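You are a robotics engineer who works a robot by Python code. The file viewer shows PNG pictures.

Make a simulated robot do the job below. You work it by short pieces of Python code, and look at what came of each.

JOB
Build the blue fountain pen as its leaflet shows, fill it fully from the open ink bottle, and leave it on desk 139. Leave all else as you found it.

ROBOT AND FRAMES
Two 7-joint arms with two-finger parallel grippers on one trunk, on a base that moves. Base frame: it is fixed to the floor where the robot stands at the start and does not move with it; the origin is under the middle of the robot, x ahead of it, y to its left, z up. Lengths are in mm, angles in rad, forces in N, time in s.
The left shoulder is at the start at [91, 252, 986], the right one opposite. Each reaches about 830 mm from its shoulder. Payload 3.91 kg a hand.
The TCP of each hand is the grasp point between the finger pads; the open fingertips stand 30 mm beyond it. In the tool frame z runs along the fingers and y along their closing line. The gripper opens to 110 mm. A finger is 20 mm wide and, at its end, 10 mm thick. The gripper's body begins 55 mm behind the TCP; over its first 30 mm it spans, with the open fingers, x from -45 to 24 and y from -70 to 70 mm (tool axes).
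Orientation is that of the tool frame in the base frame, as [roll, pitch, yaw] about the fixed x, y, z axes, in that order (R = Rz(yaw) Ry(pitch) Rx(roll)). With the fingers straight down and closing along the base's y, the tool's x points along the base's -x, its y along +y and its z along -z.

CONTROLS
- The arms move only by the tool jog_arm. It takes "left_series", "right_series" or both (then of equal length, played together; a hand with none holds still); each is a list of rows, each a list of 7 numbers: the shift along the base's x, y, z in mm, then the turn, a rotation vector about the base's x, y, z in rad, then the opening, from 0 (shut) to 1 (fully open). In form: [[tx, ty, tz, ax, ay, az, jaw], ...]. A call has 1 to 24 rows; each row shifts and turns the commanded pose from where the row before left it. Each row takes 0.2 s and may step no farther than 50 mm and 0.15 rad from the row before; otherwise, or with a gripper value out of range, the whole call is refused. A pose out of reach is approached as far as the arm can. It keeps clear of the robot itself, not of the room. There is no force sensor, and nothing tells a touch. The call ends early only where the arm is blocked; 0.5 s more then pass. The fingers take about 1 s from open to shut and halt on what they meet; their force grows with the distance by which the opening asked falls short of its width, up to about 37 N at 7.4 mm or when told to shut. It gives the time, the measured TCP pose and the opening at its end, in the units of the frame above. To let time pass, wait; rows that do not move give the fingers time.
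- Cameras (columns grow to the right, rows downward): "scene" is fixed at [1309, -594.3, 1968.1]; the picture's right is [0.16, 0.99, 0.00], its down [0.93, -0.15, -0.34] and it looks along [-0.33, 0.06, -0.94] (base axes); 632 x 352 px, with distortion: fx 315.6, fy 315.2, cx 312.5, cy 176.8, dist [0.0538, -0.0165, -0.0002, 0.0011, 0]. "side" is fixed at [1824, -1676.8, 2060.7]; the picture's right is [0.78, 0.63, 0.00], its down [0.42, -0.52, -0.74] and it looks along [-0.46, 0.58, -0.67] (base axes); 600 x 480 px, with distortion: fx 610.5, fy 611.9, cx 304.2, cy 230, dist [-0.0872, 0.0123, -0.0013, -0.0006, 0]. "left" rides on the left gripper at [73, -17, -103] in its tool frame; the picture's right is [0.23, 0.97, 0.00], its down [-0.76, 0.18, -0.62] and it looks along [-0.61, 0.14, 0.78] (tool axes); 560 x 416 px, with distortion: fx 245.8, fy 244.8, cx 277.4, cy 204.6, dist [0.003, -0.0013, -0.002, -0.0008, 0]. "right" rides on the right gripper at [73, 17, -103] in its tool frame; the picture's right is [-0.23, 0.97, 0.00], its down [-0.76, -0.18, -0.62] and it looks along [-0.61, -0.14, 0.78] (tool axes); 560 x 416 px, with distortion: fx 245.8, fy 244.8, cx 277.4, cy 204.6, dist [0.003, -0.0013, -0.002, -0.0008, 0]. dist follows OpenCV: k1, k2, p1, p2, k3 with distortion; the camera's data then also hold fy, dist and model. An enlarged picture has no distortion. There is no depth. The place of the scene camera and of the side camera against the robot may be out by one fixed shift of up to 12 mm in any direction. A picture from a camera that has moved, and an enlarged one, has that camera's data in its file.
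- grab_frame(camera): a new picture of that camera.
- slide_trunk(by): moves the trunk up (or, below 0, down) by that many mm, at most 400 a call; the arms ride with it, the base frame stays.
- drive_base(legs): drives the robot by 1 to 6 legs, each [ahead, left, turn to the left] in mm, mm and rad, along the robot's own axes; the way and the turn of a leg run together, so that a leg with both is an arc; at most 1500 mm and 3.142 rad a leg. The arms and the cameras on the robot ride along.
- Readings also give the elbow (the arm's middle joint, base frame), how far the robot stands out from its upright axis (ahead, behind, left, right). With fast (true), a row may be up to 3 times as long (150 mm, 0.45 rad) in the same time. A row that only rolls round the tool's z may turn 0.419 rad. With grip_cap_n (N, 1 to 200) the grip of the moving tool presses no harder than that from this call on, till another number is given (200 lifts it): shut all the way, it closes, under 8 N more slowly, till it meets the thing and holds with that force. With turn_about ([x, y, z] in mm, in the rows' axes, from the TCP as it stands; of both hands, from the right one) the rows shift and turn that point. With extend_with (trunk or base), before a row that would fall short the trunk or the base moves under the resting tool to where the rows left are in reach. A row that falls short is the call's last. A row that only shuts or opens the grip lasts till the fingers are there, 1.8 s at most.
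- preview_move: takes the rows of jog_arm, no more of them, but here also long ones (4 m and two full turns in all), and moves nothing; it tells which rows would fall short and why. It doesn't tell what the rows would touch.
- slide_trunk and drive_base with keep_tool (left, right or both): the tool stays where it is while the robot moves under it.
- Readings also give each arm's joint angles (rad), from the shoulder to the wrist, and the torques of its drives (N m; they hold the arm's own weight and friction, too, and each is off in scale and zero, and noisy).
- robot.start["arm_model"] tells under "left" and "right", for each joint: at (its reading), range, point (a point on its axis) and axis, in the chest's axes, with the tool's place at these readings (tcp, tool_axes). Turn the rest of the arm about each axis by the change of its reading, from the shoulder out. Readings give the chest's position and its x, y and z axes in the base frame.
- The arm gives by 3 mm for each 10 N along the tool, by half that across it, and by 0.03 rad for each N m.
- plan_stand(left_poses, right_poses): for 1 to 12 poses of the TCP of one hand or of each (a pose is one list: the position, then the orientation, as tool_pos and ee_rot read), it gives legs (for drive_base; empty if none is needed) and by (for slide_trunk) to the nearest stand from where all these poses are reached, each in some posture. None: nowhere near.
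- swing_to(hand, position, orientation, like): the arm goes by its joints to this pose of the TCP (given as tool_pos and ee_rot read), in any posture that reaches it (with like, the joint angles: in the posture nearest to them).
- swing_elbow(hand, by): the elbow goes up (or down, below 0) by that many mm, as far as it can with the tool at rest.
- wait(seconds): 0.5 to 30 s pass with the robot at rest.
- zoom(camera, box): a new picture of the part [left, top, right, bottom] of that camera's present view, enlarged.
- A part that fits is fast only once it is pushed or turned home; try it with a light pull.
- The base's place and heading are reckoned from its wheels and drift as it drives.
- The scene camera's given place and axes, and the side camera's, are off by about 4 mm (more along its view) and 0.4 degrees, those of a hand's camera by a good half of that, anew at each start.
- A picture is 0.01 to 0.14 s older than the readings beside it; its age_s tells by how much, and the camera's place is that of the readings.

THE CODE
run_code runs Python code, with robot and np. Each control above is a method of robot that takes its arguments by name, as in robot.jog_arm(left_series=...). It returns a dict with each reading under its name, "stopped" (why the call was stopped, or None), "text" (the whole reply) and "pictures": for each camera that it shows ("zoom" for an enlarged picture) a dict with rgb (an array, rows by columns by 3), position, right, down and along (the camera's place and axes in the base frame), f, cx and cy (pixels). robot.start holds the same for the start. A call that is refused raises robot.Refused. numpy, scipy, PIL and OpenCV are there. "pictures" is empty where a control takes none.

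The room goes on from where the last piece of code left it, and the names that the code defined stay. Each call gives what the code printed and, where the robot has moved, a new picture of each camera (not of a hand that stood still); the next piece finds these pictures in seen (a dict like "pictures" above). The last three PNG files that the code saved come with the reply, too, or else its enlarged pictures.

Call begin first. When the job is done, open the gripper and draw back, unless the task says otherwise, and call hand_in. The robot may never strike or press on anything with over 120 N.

Request:
begin()

```text
The code runs in /workdir/runs/start0.
time: 0.0
left_tool_pos: [480.2, 40.8, 980.7]
left_ee_rot: [-3.141, 0.0, -3.14]
left_width: 109.7
left_joint angles: [2.414, 0.29, -1.265, 1.641, -1.335, 1.913, -1.717]
left_joint torques: [17.13, 0.62, 7.54, -1.72, 0.08, 0.11, 0.12]
left_elbow: [409.5, 320.3, 1058.9]
right_tool_pos: [446.1, -398.1, 1001.8]
right_ee_rot: [3.141, -0.001, -3.141]
right_width: 110.0
right_joint angles: [0.377, 2.14, 0.52, 1.84, 2.154, -1.607, 0.503]
right_joint torques: [10.75, 10.29, 6.88, -4.08, 0.06, -0.03, -0.06]
right_elbow: [166.5, -526.2, 1163.0]
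trunk travel left (down, up): [-244.0, 270.0]
robot x, y, heading: [-1.0, -1.1, -0.001]
stands out: [526.0, 322.0, 388.0, 604.0]
chest position: [75.0, 0.1, 997.3]
chest axes: [[0.8037, 0.0, -0.595], [0.0, 1.0, 0.0], [0.595, 0.0, 0.8037]]
at 0 s; pictures: scene, right, left, side
```

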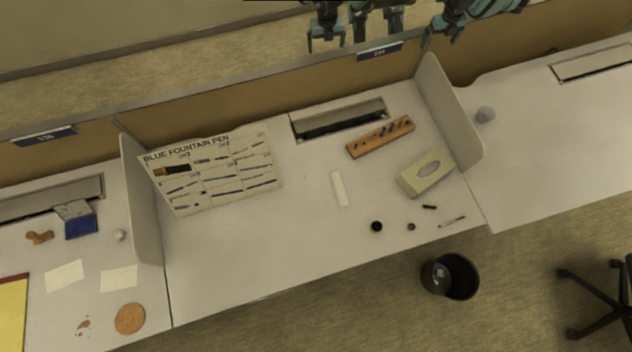

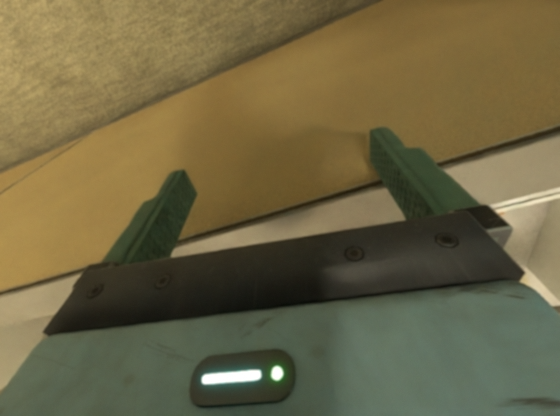

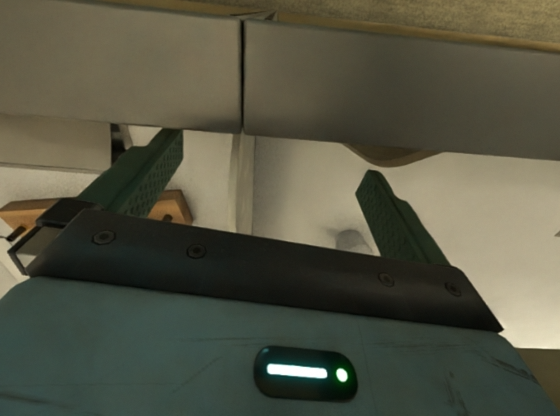

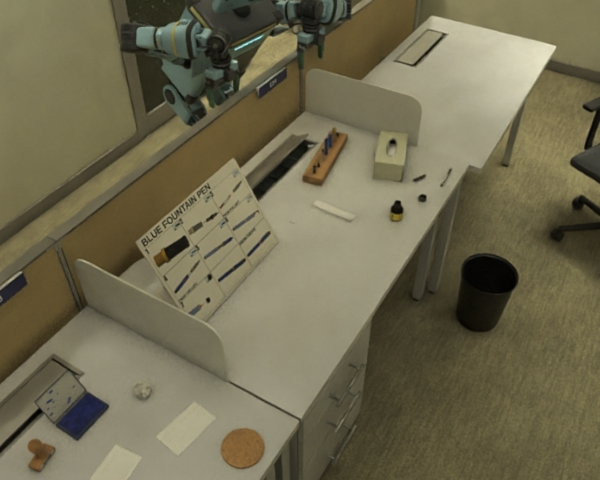

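```python
from PIL import Image
def save(r,name):
    p=r['pictures']; k=list(p)[0]
    Image.fromarray(p[k]['rgb']).save(name); return p[k]
z1=save(robot.zoom(camera='scene',box=[130,110,300,225]),'a.png')
z2=save(robot.zoom(camera='side',box=[130,150,290,325]),'b.png')
z3=save(robot.zoom(camera='side',box=[290,110,470,240]),'c.png')
print({k:v for k,v in z1.items() if k!='rgb'}, z1['rgb'].shape)
print(robot.start.keys())
print(robot.start['arm_model'])
```

```text
{'position': array([1309. , -594.3, 1968.1]), 'right': array([0.1636, 0.9865, 0.    ]), 'down': array([ 0.9281, -0.1539, -0.3391]), 'along': array([-0.3346,  0.0555, -0.9407]), 'f': 964.4, 'cx': 610.0, 'cy': 203.8, 'age_s': 0.039} (351, 632, 3)
dict_keys(['stopped', 'text', 'time', 'left_tool_pos', 'left_ee_rot', 'left_width', 'left_joint angles', 'left_joint torques', 'left_elbow', 'right_tool_pos', 'right_ee_rot', 'right_width', 'right_joint angles', 'right_joint torques', 'right_elbow', 'trunk travel left (down, up)', 'robot x, y, heading', 'stands out', 'chest position', 'chest axes', 'pictures', 'arm_model'])
{'left': {'at': [2.41414, 0.28972, -1.26536, 1.64131, -1.33465, 1.91271, -1.7181], 'range': [[-1.15192, 2.96706], [-0.40143, 2.56563], [-2.56563, 2.56563], [0.03491, 2.51327], [-2.86234, 2.86234], [-2.00713, 2.00713], [-3.00197, 3.00197]], 'point': [[20.0, 182.0, 0.0], [20.0, 252.0, 0.0], [83.6, 280.5, 71.5], [230.8, 319.7, 250.3], [241.1, 234.7, 307.2], [222.7, 40.0, 380.7], [255.4, 40.0, 336.5]], 'axis': [[0.0, -1.0, 0.0], [-0.7468, 0.0, 0.665], [-0.6373, -0.2857, -0.7157], [0.7694, -0.2882, -0.5701], [0.0882, 0.9318, -0.352], [0.7952, 0.147, 0.5883], [-0.5948, 0.0002, 0.8039]], 'slides': [False, False, False, False, False, False, False], 'tcp': [335.7, 40.0, 228.0], 'tool_axes': [[-0.8039, -0.0003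, -0.5948], [-0.0001, 1.0, -0.0003], [0.5948, -0.0002, -0.8039]]}, 'right': {'at': [0.37769, 2.13925, 0.51993, 1.8387, 2.15339, -1.6078, 0.50213], 'range': [[-1.15192, 2.96706], [-0.40143, 2.56563], [-2.56563, 2.56563], [0.03491, 2.51327], [-2.86234, 2.86234], [-2.00713, 2.00713], [-3.00197, 3.00197]], 'point': [[20.0, -182.0, 0.0], [20.0, -252.0, 0.0], [0.2, -336.1, 50.0], [-26.5, -524.4, 187.8], [39.9, -499.4, 262.1], [182.3, -398.9, 377.3], [215.1, -398.9, 333.1]], 'axis': [[0.0, -1.0, 0.0], [-0.9295, 0.0, -0.3687], [-0.1985, -0.8427, 0.5004], [-0.7315, 0.4672, 0.4966], [0.6816, 0.481, 0.5514], [0.3868, -0.8765, 0.2866], [0.5955, 0.0001, -0.8034]], 'slides': [False, False, False, False, False, False, False], 'tcp': [295.5, -398.9, 224.7], 'tool_axes': [[-0.8034, 0.0, -0.5955], [-0.0001, 1.0, 0.0001], [0.5955, 0.0001, -0.8034]]}}
at 0 s; pictures: a.png, b.png, c.png
```

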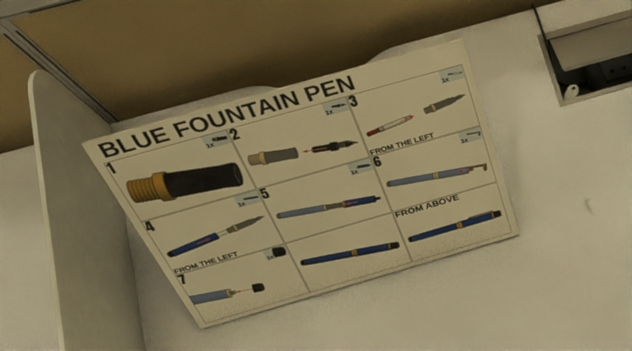

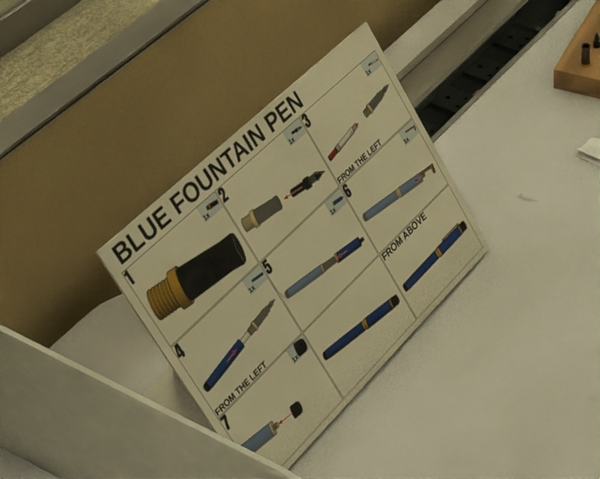

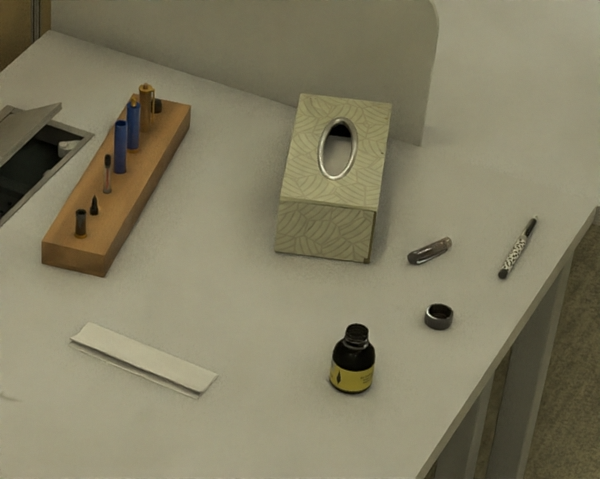

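```python
save(robot.zoom(camera='side',box=[150,190,230,280]),'a.png')
save(robot.zoom(camera='side',box=[190,155,275,240]),'b.png')
save(robot.zoom(camera='side',box=[160,225,275,325]),'c.png')
```

```text
at 0 s; pictures: a.png, b.png, c.png
```

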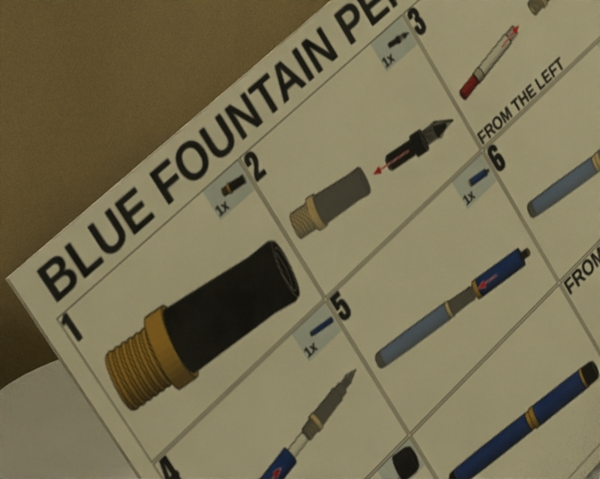

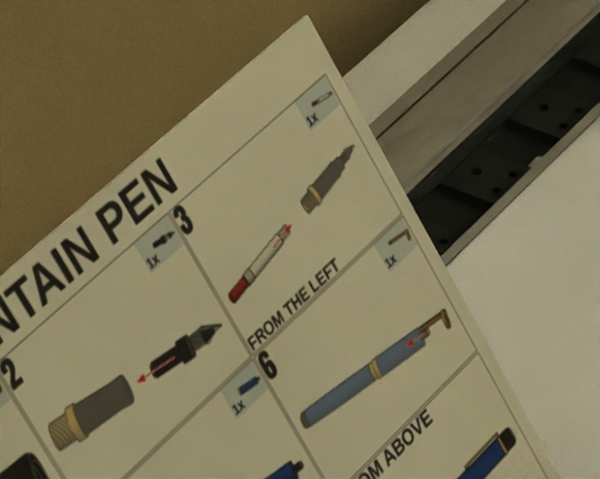

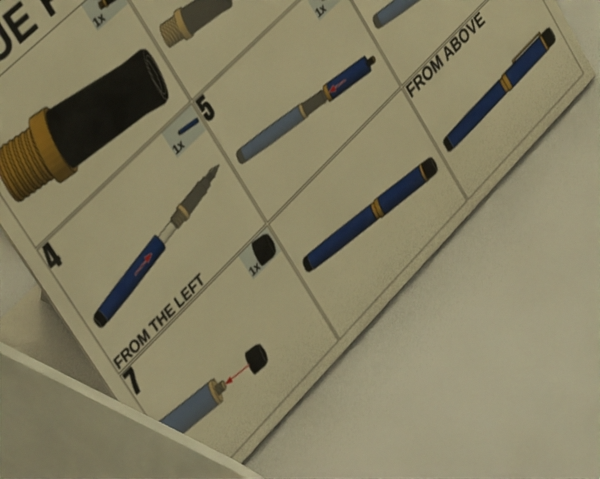

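```python
save(robot.zoom(camera='scene',box=[145,135,235,185]),'a.png')
save(robot.zoom(camera='scene',box=[205,125,295,175]),'b.png')
save(robot.zoom(camera='scene',box=[160,162,270,222]),'c.png')
```

```text
at 0 s; pictures: a.png, b.png, c.png
```

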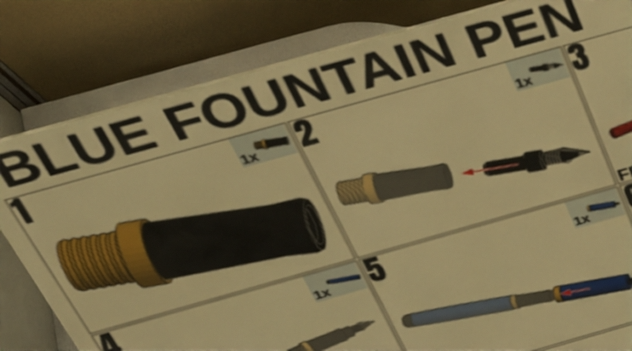

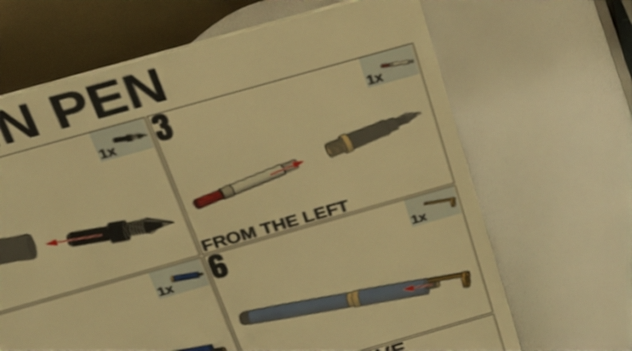

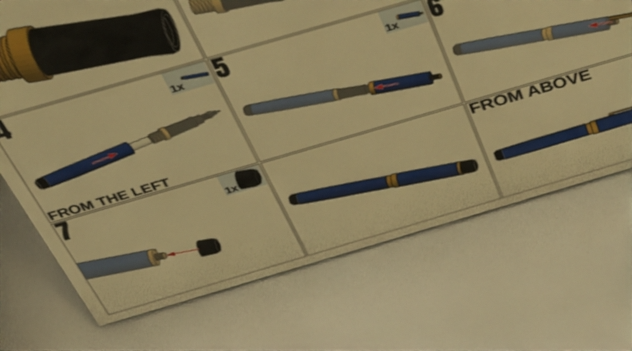

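```python
save(robot.zoom(camera='side',box=[295,120,365,190]),'a.png')
save(robot.zoom(camera='scene',box=[335,105,430,165]),'b.png')
save(robot.zoom(camera='scene',box=[300,0,500,110]),'c.png')
```

```text
at 0 s; pictures: a.png, b.png, c.png
```

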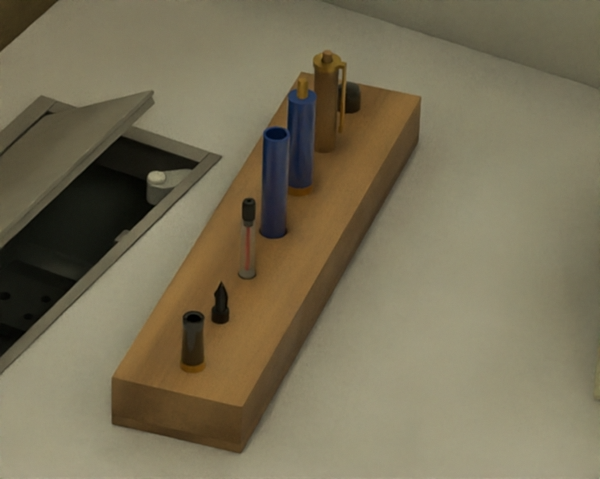

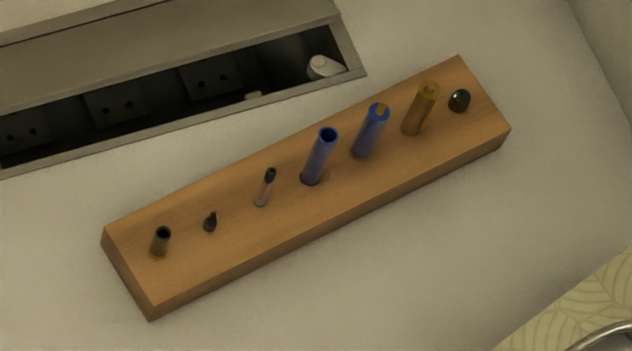

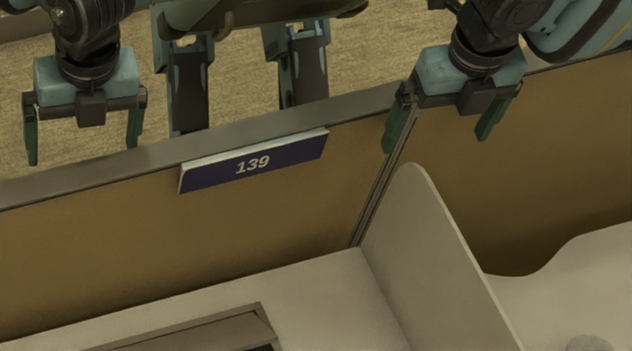

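```python
import cv2
np.set_printoptions(precision=1,suppress=True,linewidth=150)
S=robot.start['pictures']
for k in S: print(k,{a:b for a,b in S[k].items() if a!='rgb'})
def ray(p,u,v):
    fy=p.get('fy',p['f'])
    if 'dist' in p and p['dist'] is not None:
        K=np.array([[p['f'],0,p['cx']],[0,fy,p['cy']],[0,0,1.]])
        x,y=cv2.undistortPoints(np.array([[[u,v]]],float),K,np.array(p['dist'],float))[0,0]
    else: x,y=(u-p['cx'])/p['f'],(v-p['cy'])/fy
    d=x*np.array(p['right'])+y*np.array(p['down'])+np.array(p['along'])
    return np.array(p['position'],float),d/np.linalg.norm(d)
def proj(p,X):
    X=np.atleast_2d(np.array(X,float))-np.array(p['position'])
    c=np.stack([X@np.array(p['right']),X@np.array(p['down']),X@np.array(p['along'])],1)
    K=np.array([[p['f'],0,p['cx']],[0,p.get('fy',p['f']),p['cy']],[0,0,1.]])
    d=np.array(p['dist'],float) if 'dist' in p else np.zeros(5)
    r=cv2.projectPoints(c,np.zeros(3),np.zeros(3),K,d)[0][:,0]
    return r[0] if len(r)==1 else r
def tri(*obs):
    A=np.zeros((3,3));b=np.zeros(3);R=[]
    for p,u,v in obs:
        o,d=ray(p,u,v);M=np.eye(3)-np.outer(d,d);A+=M;b+=M@o;R.append((o,M))
    X=np.linalg.solve(A,b)
    return X,np.array([np.linalg.norm(M@(X-o)) for o,M in R])
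def onz(p,u,v,z):
    o,d=ray(p,u,v);return o+d*(z-o[2])/d[2]
def zoom(cam,box,name=None):
    p=robot.zoom(camera=cam,box=box)['pictures']['zoom']
    if name: Image.fromarray(p['rgb']).save(name)
    return p
A=zoom('side',[295,120,365,190]);B=zoom('scene',[335,105,430,165])
for n,a,b in [('section',(193,316),(163,234)),('nib',(221,282),(215,211)),('conv',(249,200),(271,171)),('barrel',(276,132),(328,134)),('cap',(302,80),(381,107)),('clip',(326,53),(430,88)),('rack c1',(242,406),(155,304)),('rack c2',(112,379),(104,228)),('rack c3',(421,96),(511,128)),('rack c1 low',(241,450),(148,322))]:
    print(n,*tri((A,*a),(B,*b)))
sc,sd=S['scene'],S['side']
print('bottle',tri((sc,377,226),(sd,398,203)))
print('desk corner',tri((sc,486,224),(sd,468,166)))
print('desk corner',tri((sc,172,327),(sd,300,419)))
print('139',tri((sc,379,51),(sd,271,83)))
```

```text
scene {'position': array([1309. , -594.3, 1968.1]), 'right': array([0.2, 1. , 0. ]), 'down': array([ 0.9, -0.2, -0.3]), 'along': array([-0.3,  0.1, -0.9]), 'f': 315.6, 'cx': 312.5, 'cy': 176.8, 'fy': 315.2, 'dist': array([ 0.1, -0. , -0. ,  0. ,  0. ]), 'model': 'radial', 'age_s': 0.039}
right {'position': array([ 372.6, -380.9, 1105.4]), 'right': array([0.2, 1. , 0. ]), 'down': array([ 0.8, -0.2,  0.6]), 'along': array([ 0.6, -0.1, -0.8]), 'f': 245.8, 'cx': 277.4, 'cy': 204.6, 'fy': 244.8, 'dist': array([ 0., -0., -0., -0.,  0.]), 'model': 'radial', 'age_s': 0.052}
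left {'position': array([ 406.2,   23.1, 1084.1]), 'right': array([-0.2,  1. , -0. ]), 'down': array([0.8, 0.2, 0.6]), 'along': array([ 0.6,  0.1, -0.8]), 'f': 245.8, 'cx': 277.4, 'cy': 204.6, 'fy': 244.8, 'dist': array([ 0., -0., -0., -0.,  0.]), 'model': 'radial', 'age_s': 0.027}
side {'position': array([ 1824. , -1676.8,  2060.7]), 'right': array([0.8, 0.6, 0. ]), 'down': array([ 0.4, -0.5, -0.7]), 'along': array([-0.5,  0.6, -0.7]), 'f': 610.5, 'cx': 304.2, 'cy': 230.0, 'fy': 611.9, 'dist': array([-0.1,  0. , -0. , -0. ,  0. ]), 'model': 'radial', 'age_s': 0.05}
section [ 793.4 -333.6  819.8] [2.4 2.4]
nib [ 778.6 -292.2  810.9] [1.9 1.9]
conv [ 766.7 -254.2  835.7] [1.7 1.7]
barrel [ 752.7 -213.8  850.3] [1.6 1.6]
cap [ 741.7 -176.2  858.1] [2.2 2.2]
clip [ 727.9 -135.8  848.8] [2.4 2.4]
rack c1 [ 831.2 -342.7  787.1] [1.6 1.6]
rack c2 [ 767.5 -366.3  787.4] [2.3 2.3]
rack c3 [739.4 -62.2 789.5] [1.5 1.5]
rack c1 low [ 833.4 -345.1  761.7] [1.9 1.9]
bottle (array([1126.2, -328.4,  826.5]), array([2.6, 2.6]))
desk corner (array([1170.2,  100.3,  748.1]), array([4.7, 4.7]))
desk corner (array([ 1338.9, -1086.4,   762.6]), array([1.2, 1.2]))
139 (array([ 483.5, -197.4,  972.2]), array([1.8, 1.8]))
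at 0 s; pictures: 014_zoom.png, 015_zoom.png
```

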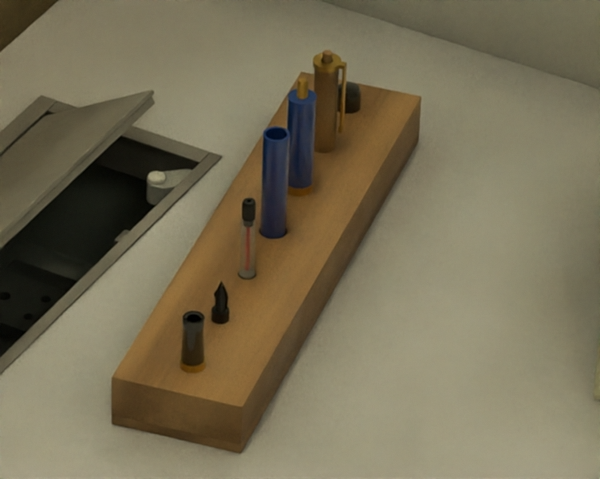

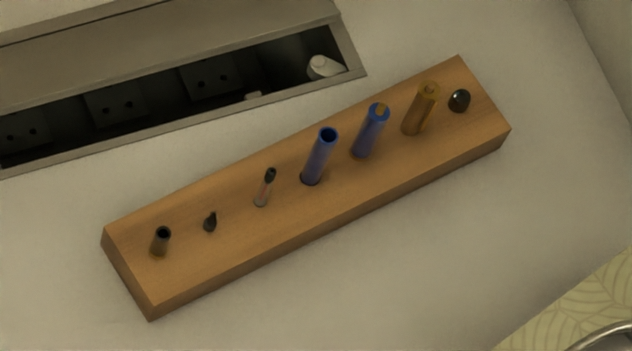

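```python
A=zoom('side',[100,0,400,200],'a.png');B=zoom('scene',[200,0,560,160],'b.png');C=zoom('side',[340,0,600,200],'c.png')
```

```text
at 0 s; pictures: a.png, b.png, c.png
```

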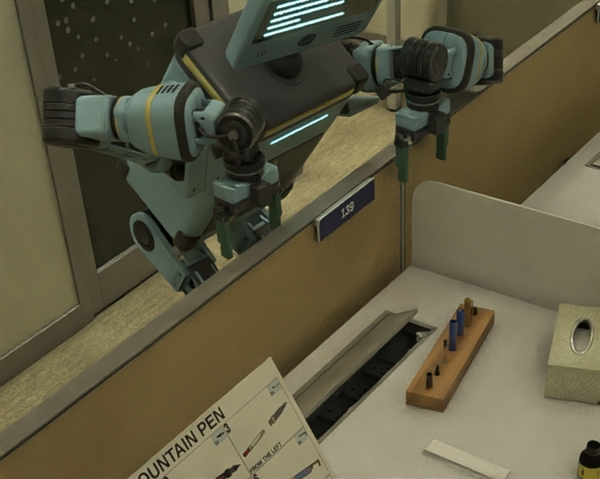

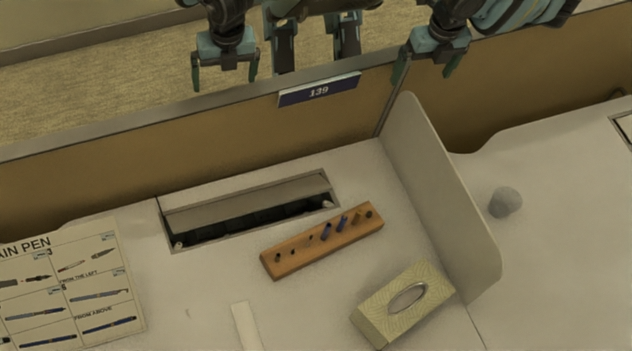

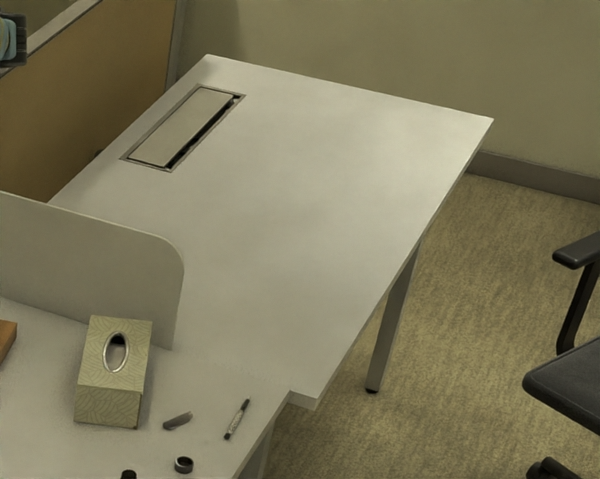

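```python
for n,a,b in [('TL',(317,220),(279,92)),('TR',(373,178),(360,72)),('BL',(320,242),(279,107)),('BR',(374,198),(358,86)),('Lfinger',(402,183),(396,85)),('Lfinger2',(441,160),(447,77)),('Rfinger',(227,258),(196,92)),('Rfinger2',(275,227),(251,82)),('deskback',(411,266),(378,138)),('cablecorner',(436,327),(339,207))]:
    print(n,*tri((A,*a),(B,*b)))
for z in (900,950,1000):
  print(z,[onz(A,u,v,z) for u,v in [(0,458),(200,304),(395,156),(0,432),(390,146)]], [onz(B,u,v,z) for u,v in [(0,162),(398,60),(0,148),(390,48)]])
```

```text
TL [ 503.  -292.2  999.3] [0.1 0.1]
TR [ 479.1 -109.3  999.1] [0.3 0.3]
BL [ 502.3 -286.1  951.6] [0.9 0.9]
BR [ 474.3 -100.2  951.7] [1.6 1.6]
Lfinger [476.4 -13.  946.1] [5.4 5.4]
Lfinger2 [480.4 103.4 951.6] [3.5 3.5]
Rfinger [ 452.9 -464.   980.6] [4.3 4.3]
Rfinger2 [ 452.  -343.1  987.1] [4. 4.]
deskback [484.1   1.5 758.6] [2.3 2.3]
cablecorner [ 666.3 -148.8  764.9] [2.7 2.7]
900 [array([ 487.7, -991.3,  900. ]), array([ 417.1, -511.2,  900. ]), array([326.3, 141.1, 900. ]), array([ 436.8, -952.9,  900. ]), array([288.6, 170.4, 900. ])] [array([ 507.3, -912.3,  900. ]), array([374.6,  39.2, 900. ]), array([ 470.2, -910.6,  900. ]), array([335.9,  30.5, 900. ])]
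950 [array([  545.2, -1020.8,   950. ]), array([ 477.7, -561.4,  950. ]), array([390.8,  62.8, 950. ]), array([ 496.5, -984.1,  950. ]), array([354.7,  90.8, 950. ])] [array([ 544.8, -897.4,  950. ]), array([418.3,   9.6, 950. ]), array([ 509.4, -895.8,  950. ]), array([381.5,   1.2, 950. ])]
1000 [array([  602.8, -1050.3,  1000. ]), array([ 538.3, -611.7, 1000. ]), array([ 455.4,  -15.5, 1000. ]), array([  556.3, -1015.2,  1000. ]), array([ 420.9,   11.3, 1000. ])] [array([ 582.3, -882.5, 1000. ]), array([ 462. ,  -20.1, 1000. ]), array([ 548.7, -881. , 1000. ]), array([ 427.,  -28., 1000.])]
at 0 s; pictures: none, as the robot has not moved
```

```python
from scipy.spatial.transform import Rotation as Rot
np.set_printoptions(precision=3,suppress=True,linewidth=150)
ST=dict(robot.start)
def upd(r):
    global ST
    for k,v in r.items():
        if k not in('pictures',): ST[k]=v
    if r.get('stopped'): print('STOPPED:',r['stopped'])
    return r
r=upd(robot.jog_arm(left_series=[[0,0,30,0,0,0,1]]*5,right_series=[[0,0,30,0,0,0,1]]*5))
print(r['text'])
print(r['pictures'].keys())
```

```text
time: 1.5
left_tool_pos: [479.3, 40.6, 1131.6]
left_ee_rot: [-3.141, -0.002, -3.14]
left_width: 109.7
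left_joint angles: [2.794, 0.187, -1.363, 1.237, -1.077, 2.021, -1.913]
left_joint torques: [16.48, 1.5, 6.17, -2.92, -0.04, 0.18, 0.03]
left_elbow: [362.9, 284.4, 1173.3]
right_tool_pos: [446.6, -397.9, 1151.8]
right_ee_rot: [3.139, -0.001, -3.141]
right_width: 110.0
right_joint angles: [0.403, 2.363, 0.644, 1.421, 2.332, -1.901, 0.342]
right_joint torques: [10.22, 10.21, 6.16, -4.74, 0.14, -0.07, -0.04]
right_elbow: [170.6, -472.5, 1223.0]
left joints allow a turn about the tool's z of: [1.047, -4.887]
right joints allow a turn about the tool's z of: [2.793, -3.316]
trunk travel left (down, up): [-244.0, 270.0]
robot x, y, heading: [-1.0, -1.1, -0.001]
stands out: [527.0, 322.0, 358.0, 551.0]
chest position: [75.0, 0.1, 997.5]
chest axes: [[0.8038, 0.0, -0.5949], [0.0, 1.0, 0.0], [0.5949, 0.0, 0.8038]]
dict_keys([])
at 2 s; pictures: scene, right, left, side
```

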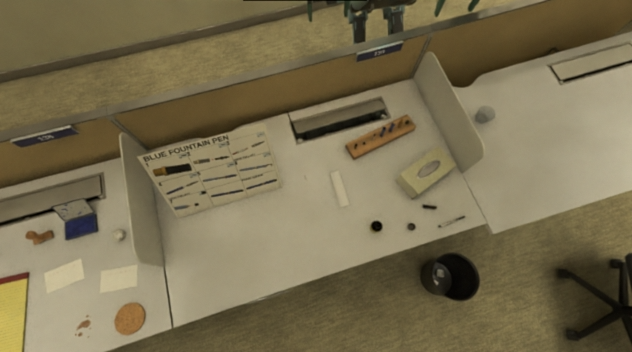

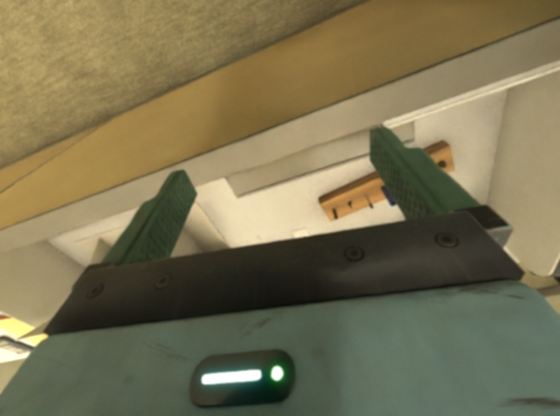

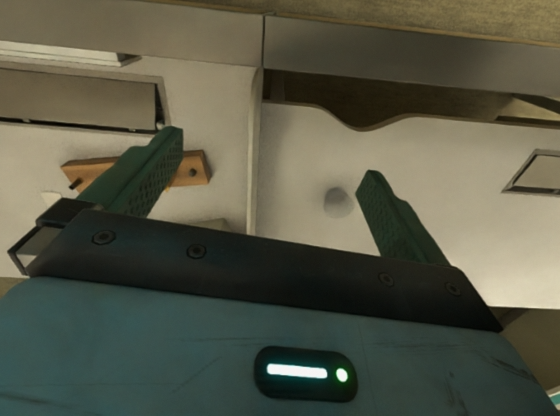

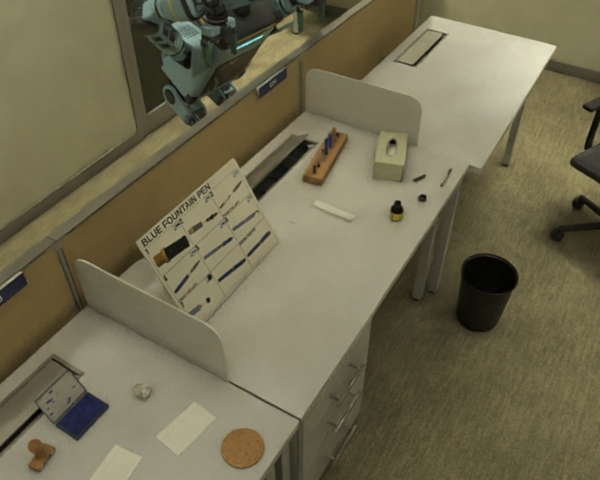

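```python
def pose(h):
    return np.array(ST[h+'_tool_pos'],float),Rot.from_euler('xyz',ST[h+'_ee_rot']).as_matrix()
JAW={'left':1.0,'right':1.0}
def mkrows(dp,rv,jaw,step=40,astep=0.12,n=None):
    n=n or max(1,int(np.ceil(max(np.linalg.norm(dp)/step,np.linalg.norm(rv)/astep))))
    return [[*(np.array(dp,float)/n).tolist(),*(np.array(rv,float)/n).tolist(),float(jaw)] for _ in range(n)]
def play(h,rows,**kw):
    for i in range(0,len(rows),24):
        r=upd(robot.jog_arm(**{h+'_series':rows[i:i+24]},**kw))
        if r['stopped']: break
    return r
def rel(h,dp=(0,0,0),rv=(0,0,0),jaw=None,step=40,astep=0.12,n=None,**kw):
    if jaw is not None: JAW[h]=jaw
    return play(h,mkrows(dp,rv,JAW[h],step,astep,n),**kw)
def goto(h,p=None,R=None,jaw=None,step=40,astep=0.12,**kw):
    p0,R0=pose(h)
    dp=np.zeros(3) if p is None else np.array(p,float)-p0
    rv=np.zeros(3) if R is None else Rot.from_matrix(R@R0.T).as_rotvec()
    return rel(h,dp,rv,jaw,step,astep,**kw)
def prev(h,p,R):
    p0,R0=pose(h)
    rv=Rot.from_matrix(R@R0.T).as_rotvec()
    r=robot.preview_move(**{h+'_series':[[*(np.array(p)-p0).tolist(),*rv.tolist(),JAW[h]]]})
    return r['text']
def Rz(a): return Rot.from_rotvec([0,0,a]).as_matrix()
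def Ry(a): return Rot.from_rotvec([0,a,0]).as_matrix()
def Rx(a): return Rot.from_rotvec([a,0,0]).as_matrix()
RD=np.diag([-1.,1,-1])
def Rt(yaw,tilt=0,roll=0): # fingers down, then tilted forward by tilt, then yawed
    return Rz(yaw)@Ry(-tilt)@RD@Rz(roll)
def eul(R): return Rot.from_matrix(R).as_euler('xyz').tolist()
def show(*hs):
    for h in hs or('left','right'):
        print(h,ST[h+'_tool_pos'],ST[h+'_ee_rot'],'w',ST[h+'_width'],'q',ST[h+'_joint angles'],'elb',ST[h+'_elbow'])
def grab(cam,name=None):
    p=robot.grab_frame(camera=cam)['pictures'][cam]
    if name: Image.fromarray(p['rgb']).save(name)
    return p
r=upd(robot.slide_trunk(by=200)); print(r['text'])
print(prev('left',[400,450,1400],Rt(1.4,1.0)))
print(prev('right',[400,-550,1400],Rt(-1.3,1.0)))
```

```text
time: 4.5
left_tool_pos: [481.9, 40.0, 1329.1]
left_ee_rot: [-3.141, -0.002, -3.14]
left_width: 109.7
left_joint angles: [2.557, 0.124, -1.463, 1.037, -1.103, 2.011, -2.087]
left_joint torques: [17.5, 1.74, 6.04, -2.95, 0.09, 0.17, 0.06]
left_elbow: [325.8, 262.8, 1377.8]
right_tool_pos: [447.0, -399.6, 1349.6]
right_ee_rot: [3.141, -0.003, -3.141]
right_width: 110.0
right_joint angles: [0.03, 2.447, 0.648, 1.255, 2.335, -1.887, 0.257]
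right_joint torques: [13.13, 8.07, 5.33, -4.47, -0.02, -0.04, -0.1]
right_elbow: [164.3, -449.3, 1427.0]
trunk travel left (down, up): [-444.0, 70.0]
robot x, y, heading: [-0.9, -1.1, -0.001]
stands out: [532.0, 280.0, 335.0, 529.0]
chest position: [31.6, -0.4, 1191.3]
chest axes: [[0.9287, 0.0, -0.3709], [0.0, 1.0, 0.0], [0.3709, 0.0, 0.9287]]
left hand would fall short: row 1 (row 1: joint 1, 6 at its end (1 is at the shoulder); short by 209.0 mm and 0.82 rad; another posture of the arm reaches the last pose; with extend_with the robot looks for a place from which the rows are in reach)
every row is in reach
at 5 s; pictures: scene, right, left, side
```

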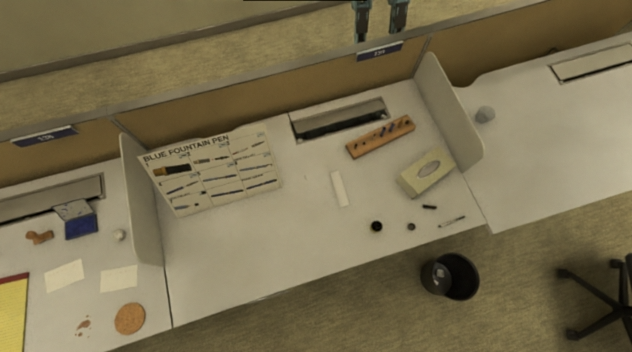

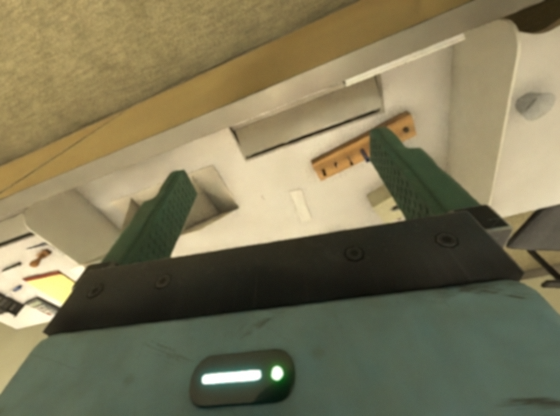

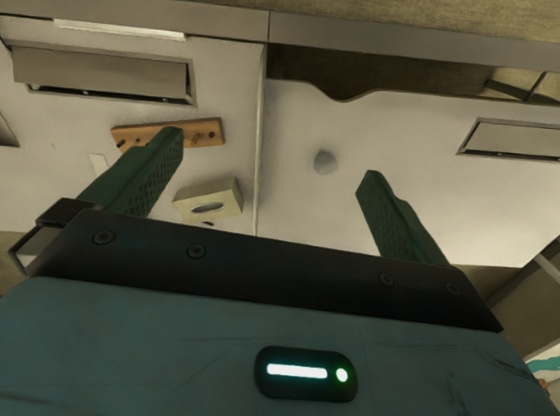

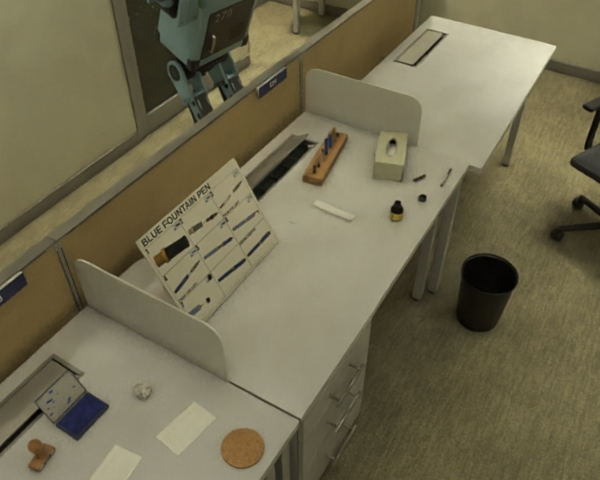

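```python
goto('right',[400,-550,1400],Rt(-1.3,1.0))
try:
    r=upd(robot.swing_to(hand='left',position=[400,500,1400],orientation=eul(Rt(1.4,1.0))))
except robot.Refused as e: print(e)
show()
for c in('left','right'):
    p=grab(c); Image.fromarray(p['rgb'][::-1,::-1]).resize((1120,832),Image.LANCZOS).save(c+'.png')
```

```text
it found no way there; nothing moved
left [480.3, 40.8, 1331.0] [-3.141, 0.0, -3.14] w 109.7 q [2.553, 0.126, -1.463, 1.04, -1.105, 2.007, -2.087] elb [322.0, 263.4, 1379.9]
right [399.1, -550.2, 1402.3] [-3.14, 1.005, 1.843] w 110.0 q [0.431, 2.396, 0.298, 1.716, 1.438, -1.689, 1.475] elb [64.7, -470.9, 1439.5]
at 8 s; pictures: scene, right, side, left.png, right.png
```

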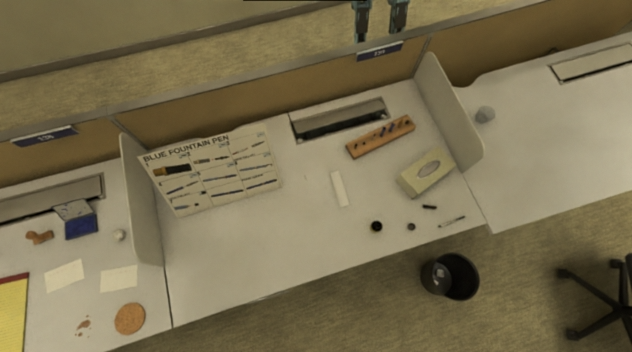

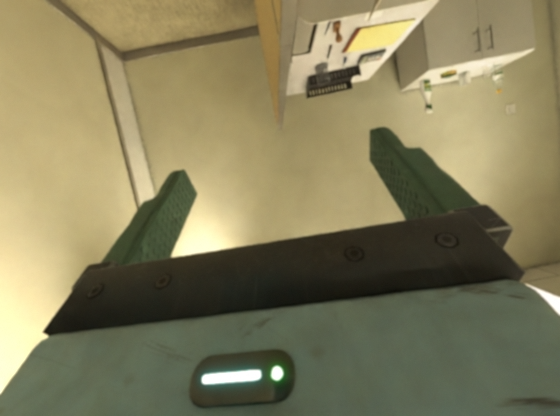

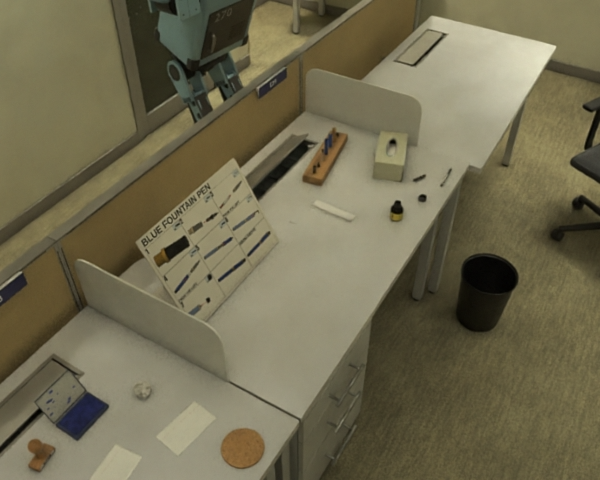

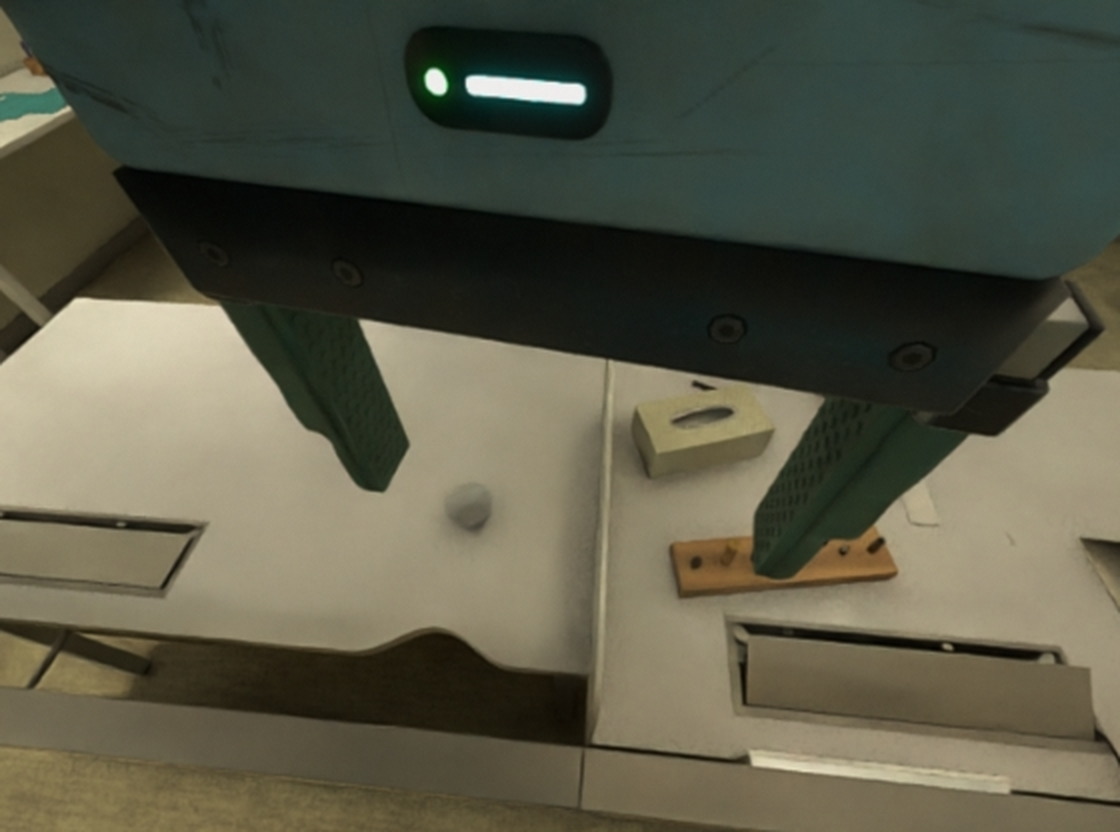

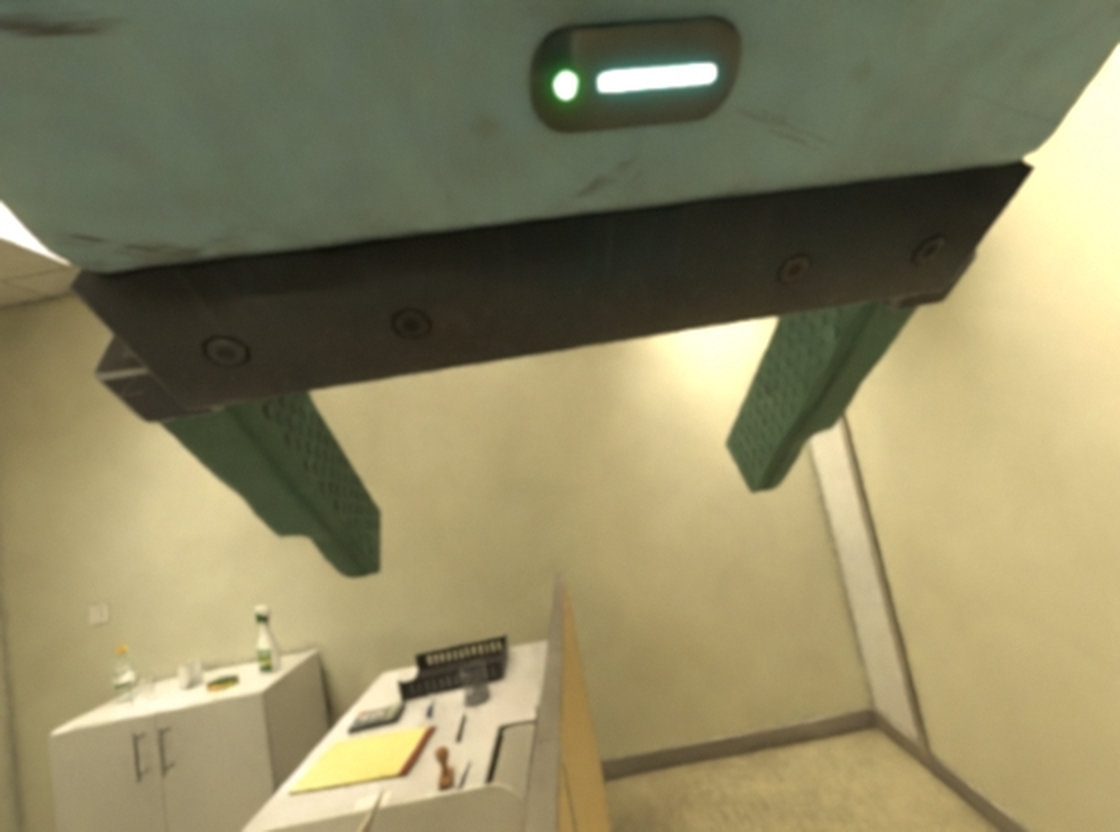

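```python
P=grab('right')
def fl(u,v): return 559.75-u/2,415.75-v/2
for n,uv,z in [('wallbase',(605,780),0),('corner',(875,724),0),('wall2',(1030,830),0),('part end',(561,572),1003),('desk end1',(548,641),760),('desk end2',(385,672),760),('cab',(318,652),800),('cab',(262,697),800),('cab',(55,735),800)]:
    print(n,onz(P,*fl(*uv),z))
AM=robot.start['arm_model']
def fk(h,q,chest=None,pts=False):
    m=AM[h];R=np.eye(3);t=np.zeros(3);P=[];AX=[]
    for i in range(7):
        a=np.array(m['axis'][i]);p=np.array(m['point'][i])
        P.append(R@p+t);AX.append(R@a)
        Ri=Rot.from_rotvec(a/np.linalg.norm(a)*(q[i]-m['at'][i])).as_matrix()
        t=R@(p-Ri@p)+t;R=R@Ri
    X=R@np.array(m['tcp'])+t;RT=R@np.array(m['tool_axes']).T
    c,C=chest if chest else (np.array(ST['chest position']),np.array(ST['chest axes']).T)
    if pts: return C@X+c,C@RT,np.array(P)@C.T+c,np.array(AX)@C.T
    return C@X+c,C@RT
for h in('left','right'):
    X,R=fk(h,ST[h+'_joint angles']);print(X,pose(h)[0],Rot.from_matrix(R@pose(h)[1].T).as_rotvec())
    print(fk(h,ST[h+'_joint angles'],pts=True)[2])
for yaw,p in [(1.4,[400,450,1400]),(1.0,[450,400,1400]),(1.0,[500,300,1300]),(0.9,[500,200,1300])]:
  for t in(0.6,0.9): print(yaw,p,t,prev('left',p,Rt(yaw,t)))
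```

```text
wallbase [  816.205 -2726.74      0.   ]
corner [ -412.625 -2912.094     0.   ]
wall2 [ -579.813 -2257.712     0.   ]
part end [  761.236 -2352.112  1003.   ]
desk end1 [  857.664 -2332.079   760.   ]
desk end2 [ 1496.41  -2262.436   760.   ]
cab [ 1958.829 -2522.016   800.   ]
cab [ 1871.944 -2083.058   800.   ]
cab [ 2671.058 -2015.643   800.   ]
[ 480.853   41.043 1331.079] [ 480.3   40.8 1331. ] [-0.001 -0.     0.   ]
[[  49.904  182.602 1185.792]
 [  49.904  252.602 1185.806]
 [ 131.29   265.113 1242.289]
 [ 322.508  264.846 1378.729]
 [ 387.064  205.689 1432.602]
 [ 480.758   41.224 1521.053]
 [ 480.776   41.171 1466.069]]
[ 399.109 -548.535 1401.845] [ 399.1 -550.2 1402.3] [0.002 0.001 0.001]
[[  49.904 -181.398 1185.72 ]
 [  49.904 -251.398 1185.706]
 [  45.904 -319.101 1258.958]
 [  64.759 -470.713 1437.345]
 [ 159.964 -459.304 1474.243]
 [ 356.246 -394.199 1504.044]
 [ 368.682 -438.904 1474.442]]
1.4 [400, 450, 1400] 0.6 left hand would fall short: row 1 (row 1: joint 1, 6 at its end (1 is at the shoulder); short by 190.0 mm and 0.663 rad; another posture of the arm reaches the last pose; with extend_with the robot looks for a place from which the rows are in reach)
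1.4 [400, 450, 1400] 0.9 left hand would fall short: row 1 (row 1: joint 1, 6 at its end (1 is at the shoulder); short by 201.0 mm and 0.768 rad; another posture of the arm reaches the last pose; with extend_with the robot looks for a place from which the rows are in reach)
1.0 [450, 400, 1400] 0.6 left hand would fall short: row 1 (row 1: joint 1, 6 at its end (1 is at the shoulder); short by 67.0 mm and 0.209 rad; another posture of the arm reaches the last pose; with extend_with the robot looks for a place from which the rows are in reach)
1.0 [450, 400, 1400] 0.9 left hand would fall short: row 1 (row 1: joint 1, 6 at its end (1 is at the shoulder); short by 62.0 mm and 0.209 rad; another posture of the arm reaches the last pose; with extend_with the robot looks for a place from which the rows are in reach)
1.0 [500, 300, 1300] 0.6 every row is in reach
1.0 [500, 300, 1300] 0.9 every row is in reach
0.9 [500, 200, 1300] 0.6 every row is in reach
0.9 [500, 200, 1300] 0.9 every row is in reach
at 8 s; pictures: scene, side
```

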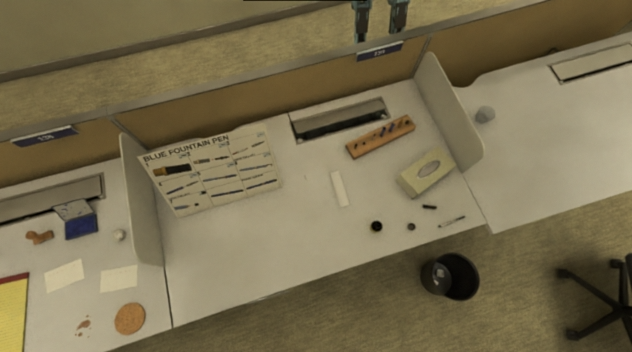

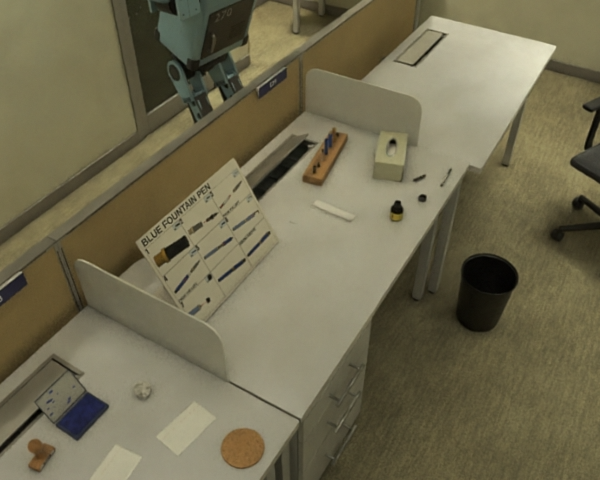

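```python
goto('left',[500,300,1330],Rt(1.1,0.7))
show()
P=grab('left'); Image.fromarray(P['rgb'][::-1,::-1]).resize((1120,832),Image.LANCZOS).save('left.png')
```

```text
left [499.2, 298.9, 1330.1] [3.138, 0.696, -2.045] w 109.7 q [2.81, 0.595, -1.911, 1.578, -1.559, 2.002, -1.335] elb [246.9, 414.9, 1400.4]
right [397.7, -549.5, 1402.7] [-3.137, 1.004, 1.846] w 110.0 q [0.433, 2.396, 0.297, 1.721, 1.438, -1.689, 1.475] elb [64.7, -471.0, 1437.2]
at 10 s; pictures: scene, left, side, left.png
```

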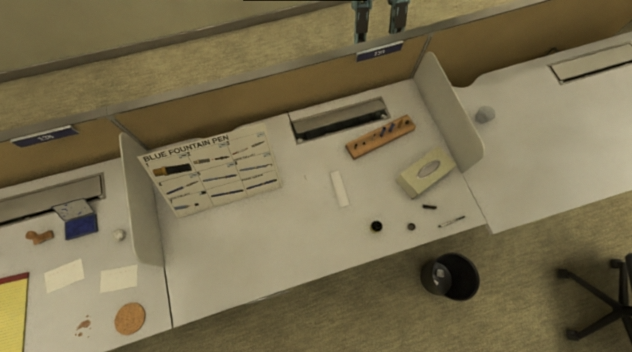

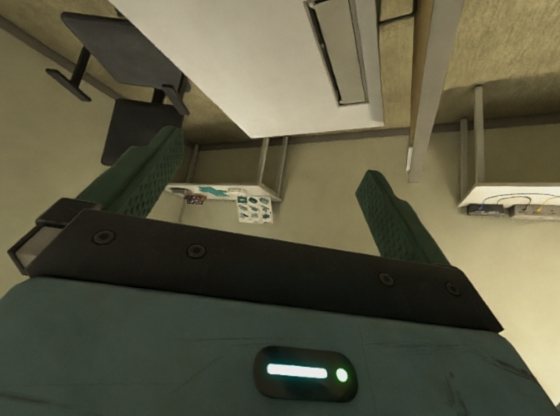

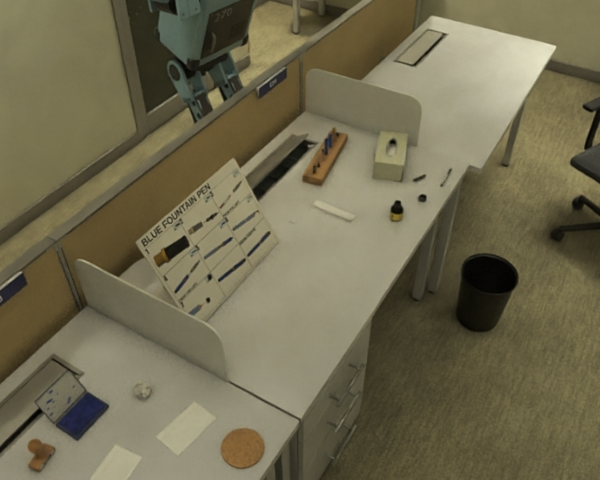

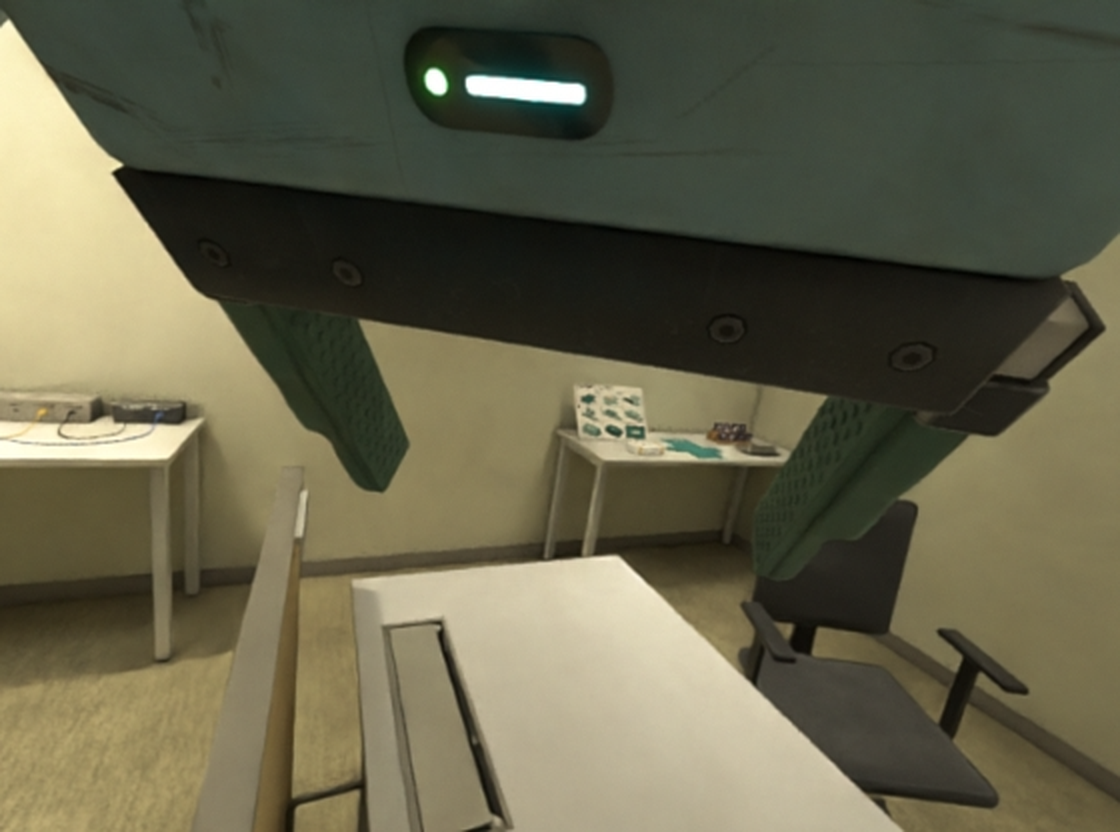

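```python
np.set_printoptions(precision=0,suppress=True)
for n,uv,z in [('wallbase',(400,568),0),('wallbase',(20,604),0),('leg1',(162,660),0),('leg2',(192,594),0),('tablecorner',(166,461),750),('part end',(293,467),1003),('desk end1',(353,580),750),('desk end2',(618,556),750),('t2 leg',(548,558),0),('t2corner',(603,462),750),('t2corner',(559,431),750),('t2 r',(790,464),750),('t2 leg',(727,542),0),('seat',(995,803),480),('seat',(860,795),480),('seat',(760,690),480),('seat',(890,668),480),('arm',(750,603),680),('arm',(790,660),680),('arm',(1025,692),680),('wallR',(1120,788),0),('wallR',(890,648),0),('wallR',(745,548),0)]:
    print(n,onz(P,*fl(*uv),z))
for n,uv,z in [('chairwheel',(562,272),30),('chairwheel',(572,335),30),('chairwheel',(615,263),30),('bin',(450,277),300),('bin r',(479,275),300)]: print(n,onz(sc,*uv,z))
for n,uv,z in [('chairwheel',(557,234),30),('chairwheel',(578,203),30),('seat',(571,160),480),('deskcorner',(556,45),750),('leg',(506,165),0),('wallbase',(553,70),0),('wallbase',(598,82),0)]: print(n,onz(sd,*uv,z))
print(tri((sc,458,277),(sd,490,272)))
np.set_printoptions(precision=2,suppress=True)
```

```text
wallbase [ 500. 2549.    0.]
wallbase [-874. 2347.    0.]
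leg1 [-274. 1968.    0.]
leg2 [-329. 2375.    0.]
tablecorner [-226. 1915.  750.]
part end [ 264. 1193. 1003.]
desk end1 [ 383. 1202.  750.]
desk end2 [1038. 1288.  750.]
t2 leg [1304. 2627.    0.]
t2corner [1320. 2126.  750.]
t2corner [1263. 2643.  750.]
t2 r [2482. 2267.  750.]
t2 leg [2646. 2814.    0.]
seat [1724.  702.  480.]
seat [1420.  771.  480.]
seat [1401. 1065.  480.]
seat [1892. 1090.  480.]
arm [1384. 1153.  680.]
arm [1327.  938.  680.]
arm [1850.  776.  680.]
wallR [3004.  938.    0.]
wallR [2819. 1706.    0.]
wallR [2730. 2727.    0.]
chairwheel [1426.  834.   30.]
chairwheel [1739.  744.   30.]
chairwheel [1424. 1147.   30.]
bin [1351.   92.  300.]
bin r [1363.  235.  300.]
chairwheel [1425.  837.   30.]
chairwheel [1422. 1145.   30.]
seat [1377.  800.  480.]
deskcorner [1040. 1296.  750.]
leg [ 960. 1258.    0.]
wallbase [ 731. 2575.    0.]
wallbase [1052. 2618.    0.]
(array([1350.,  134.,  282.]), array([8., 8.]))
at 10 s; pictures: none, as the robot has not moved
```

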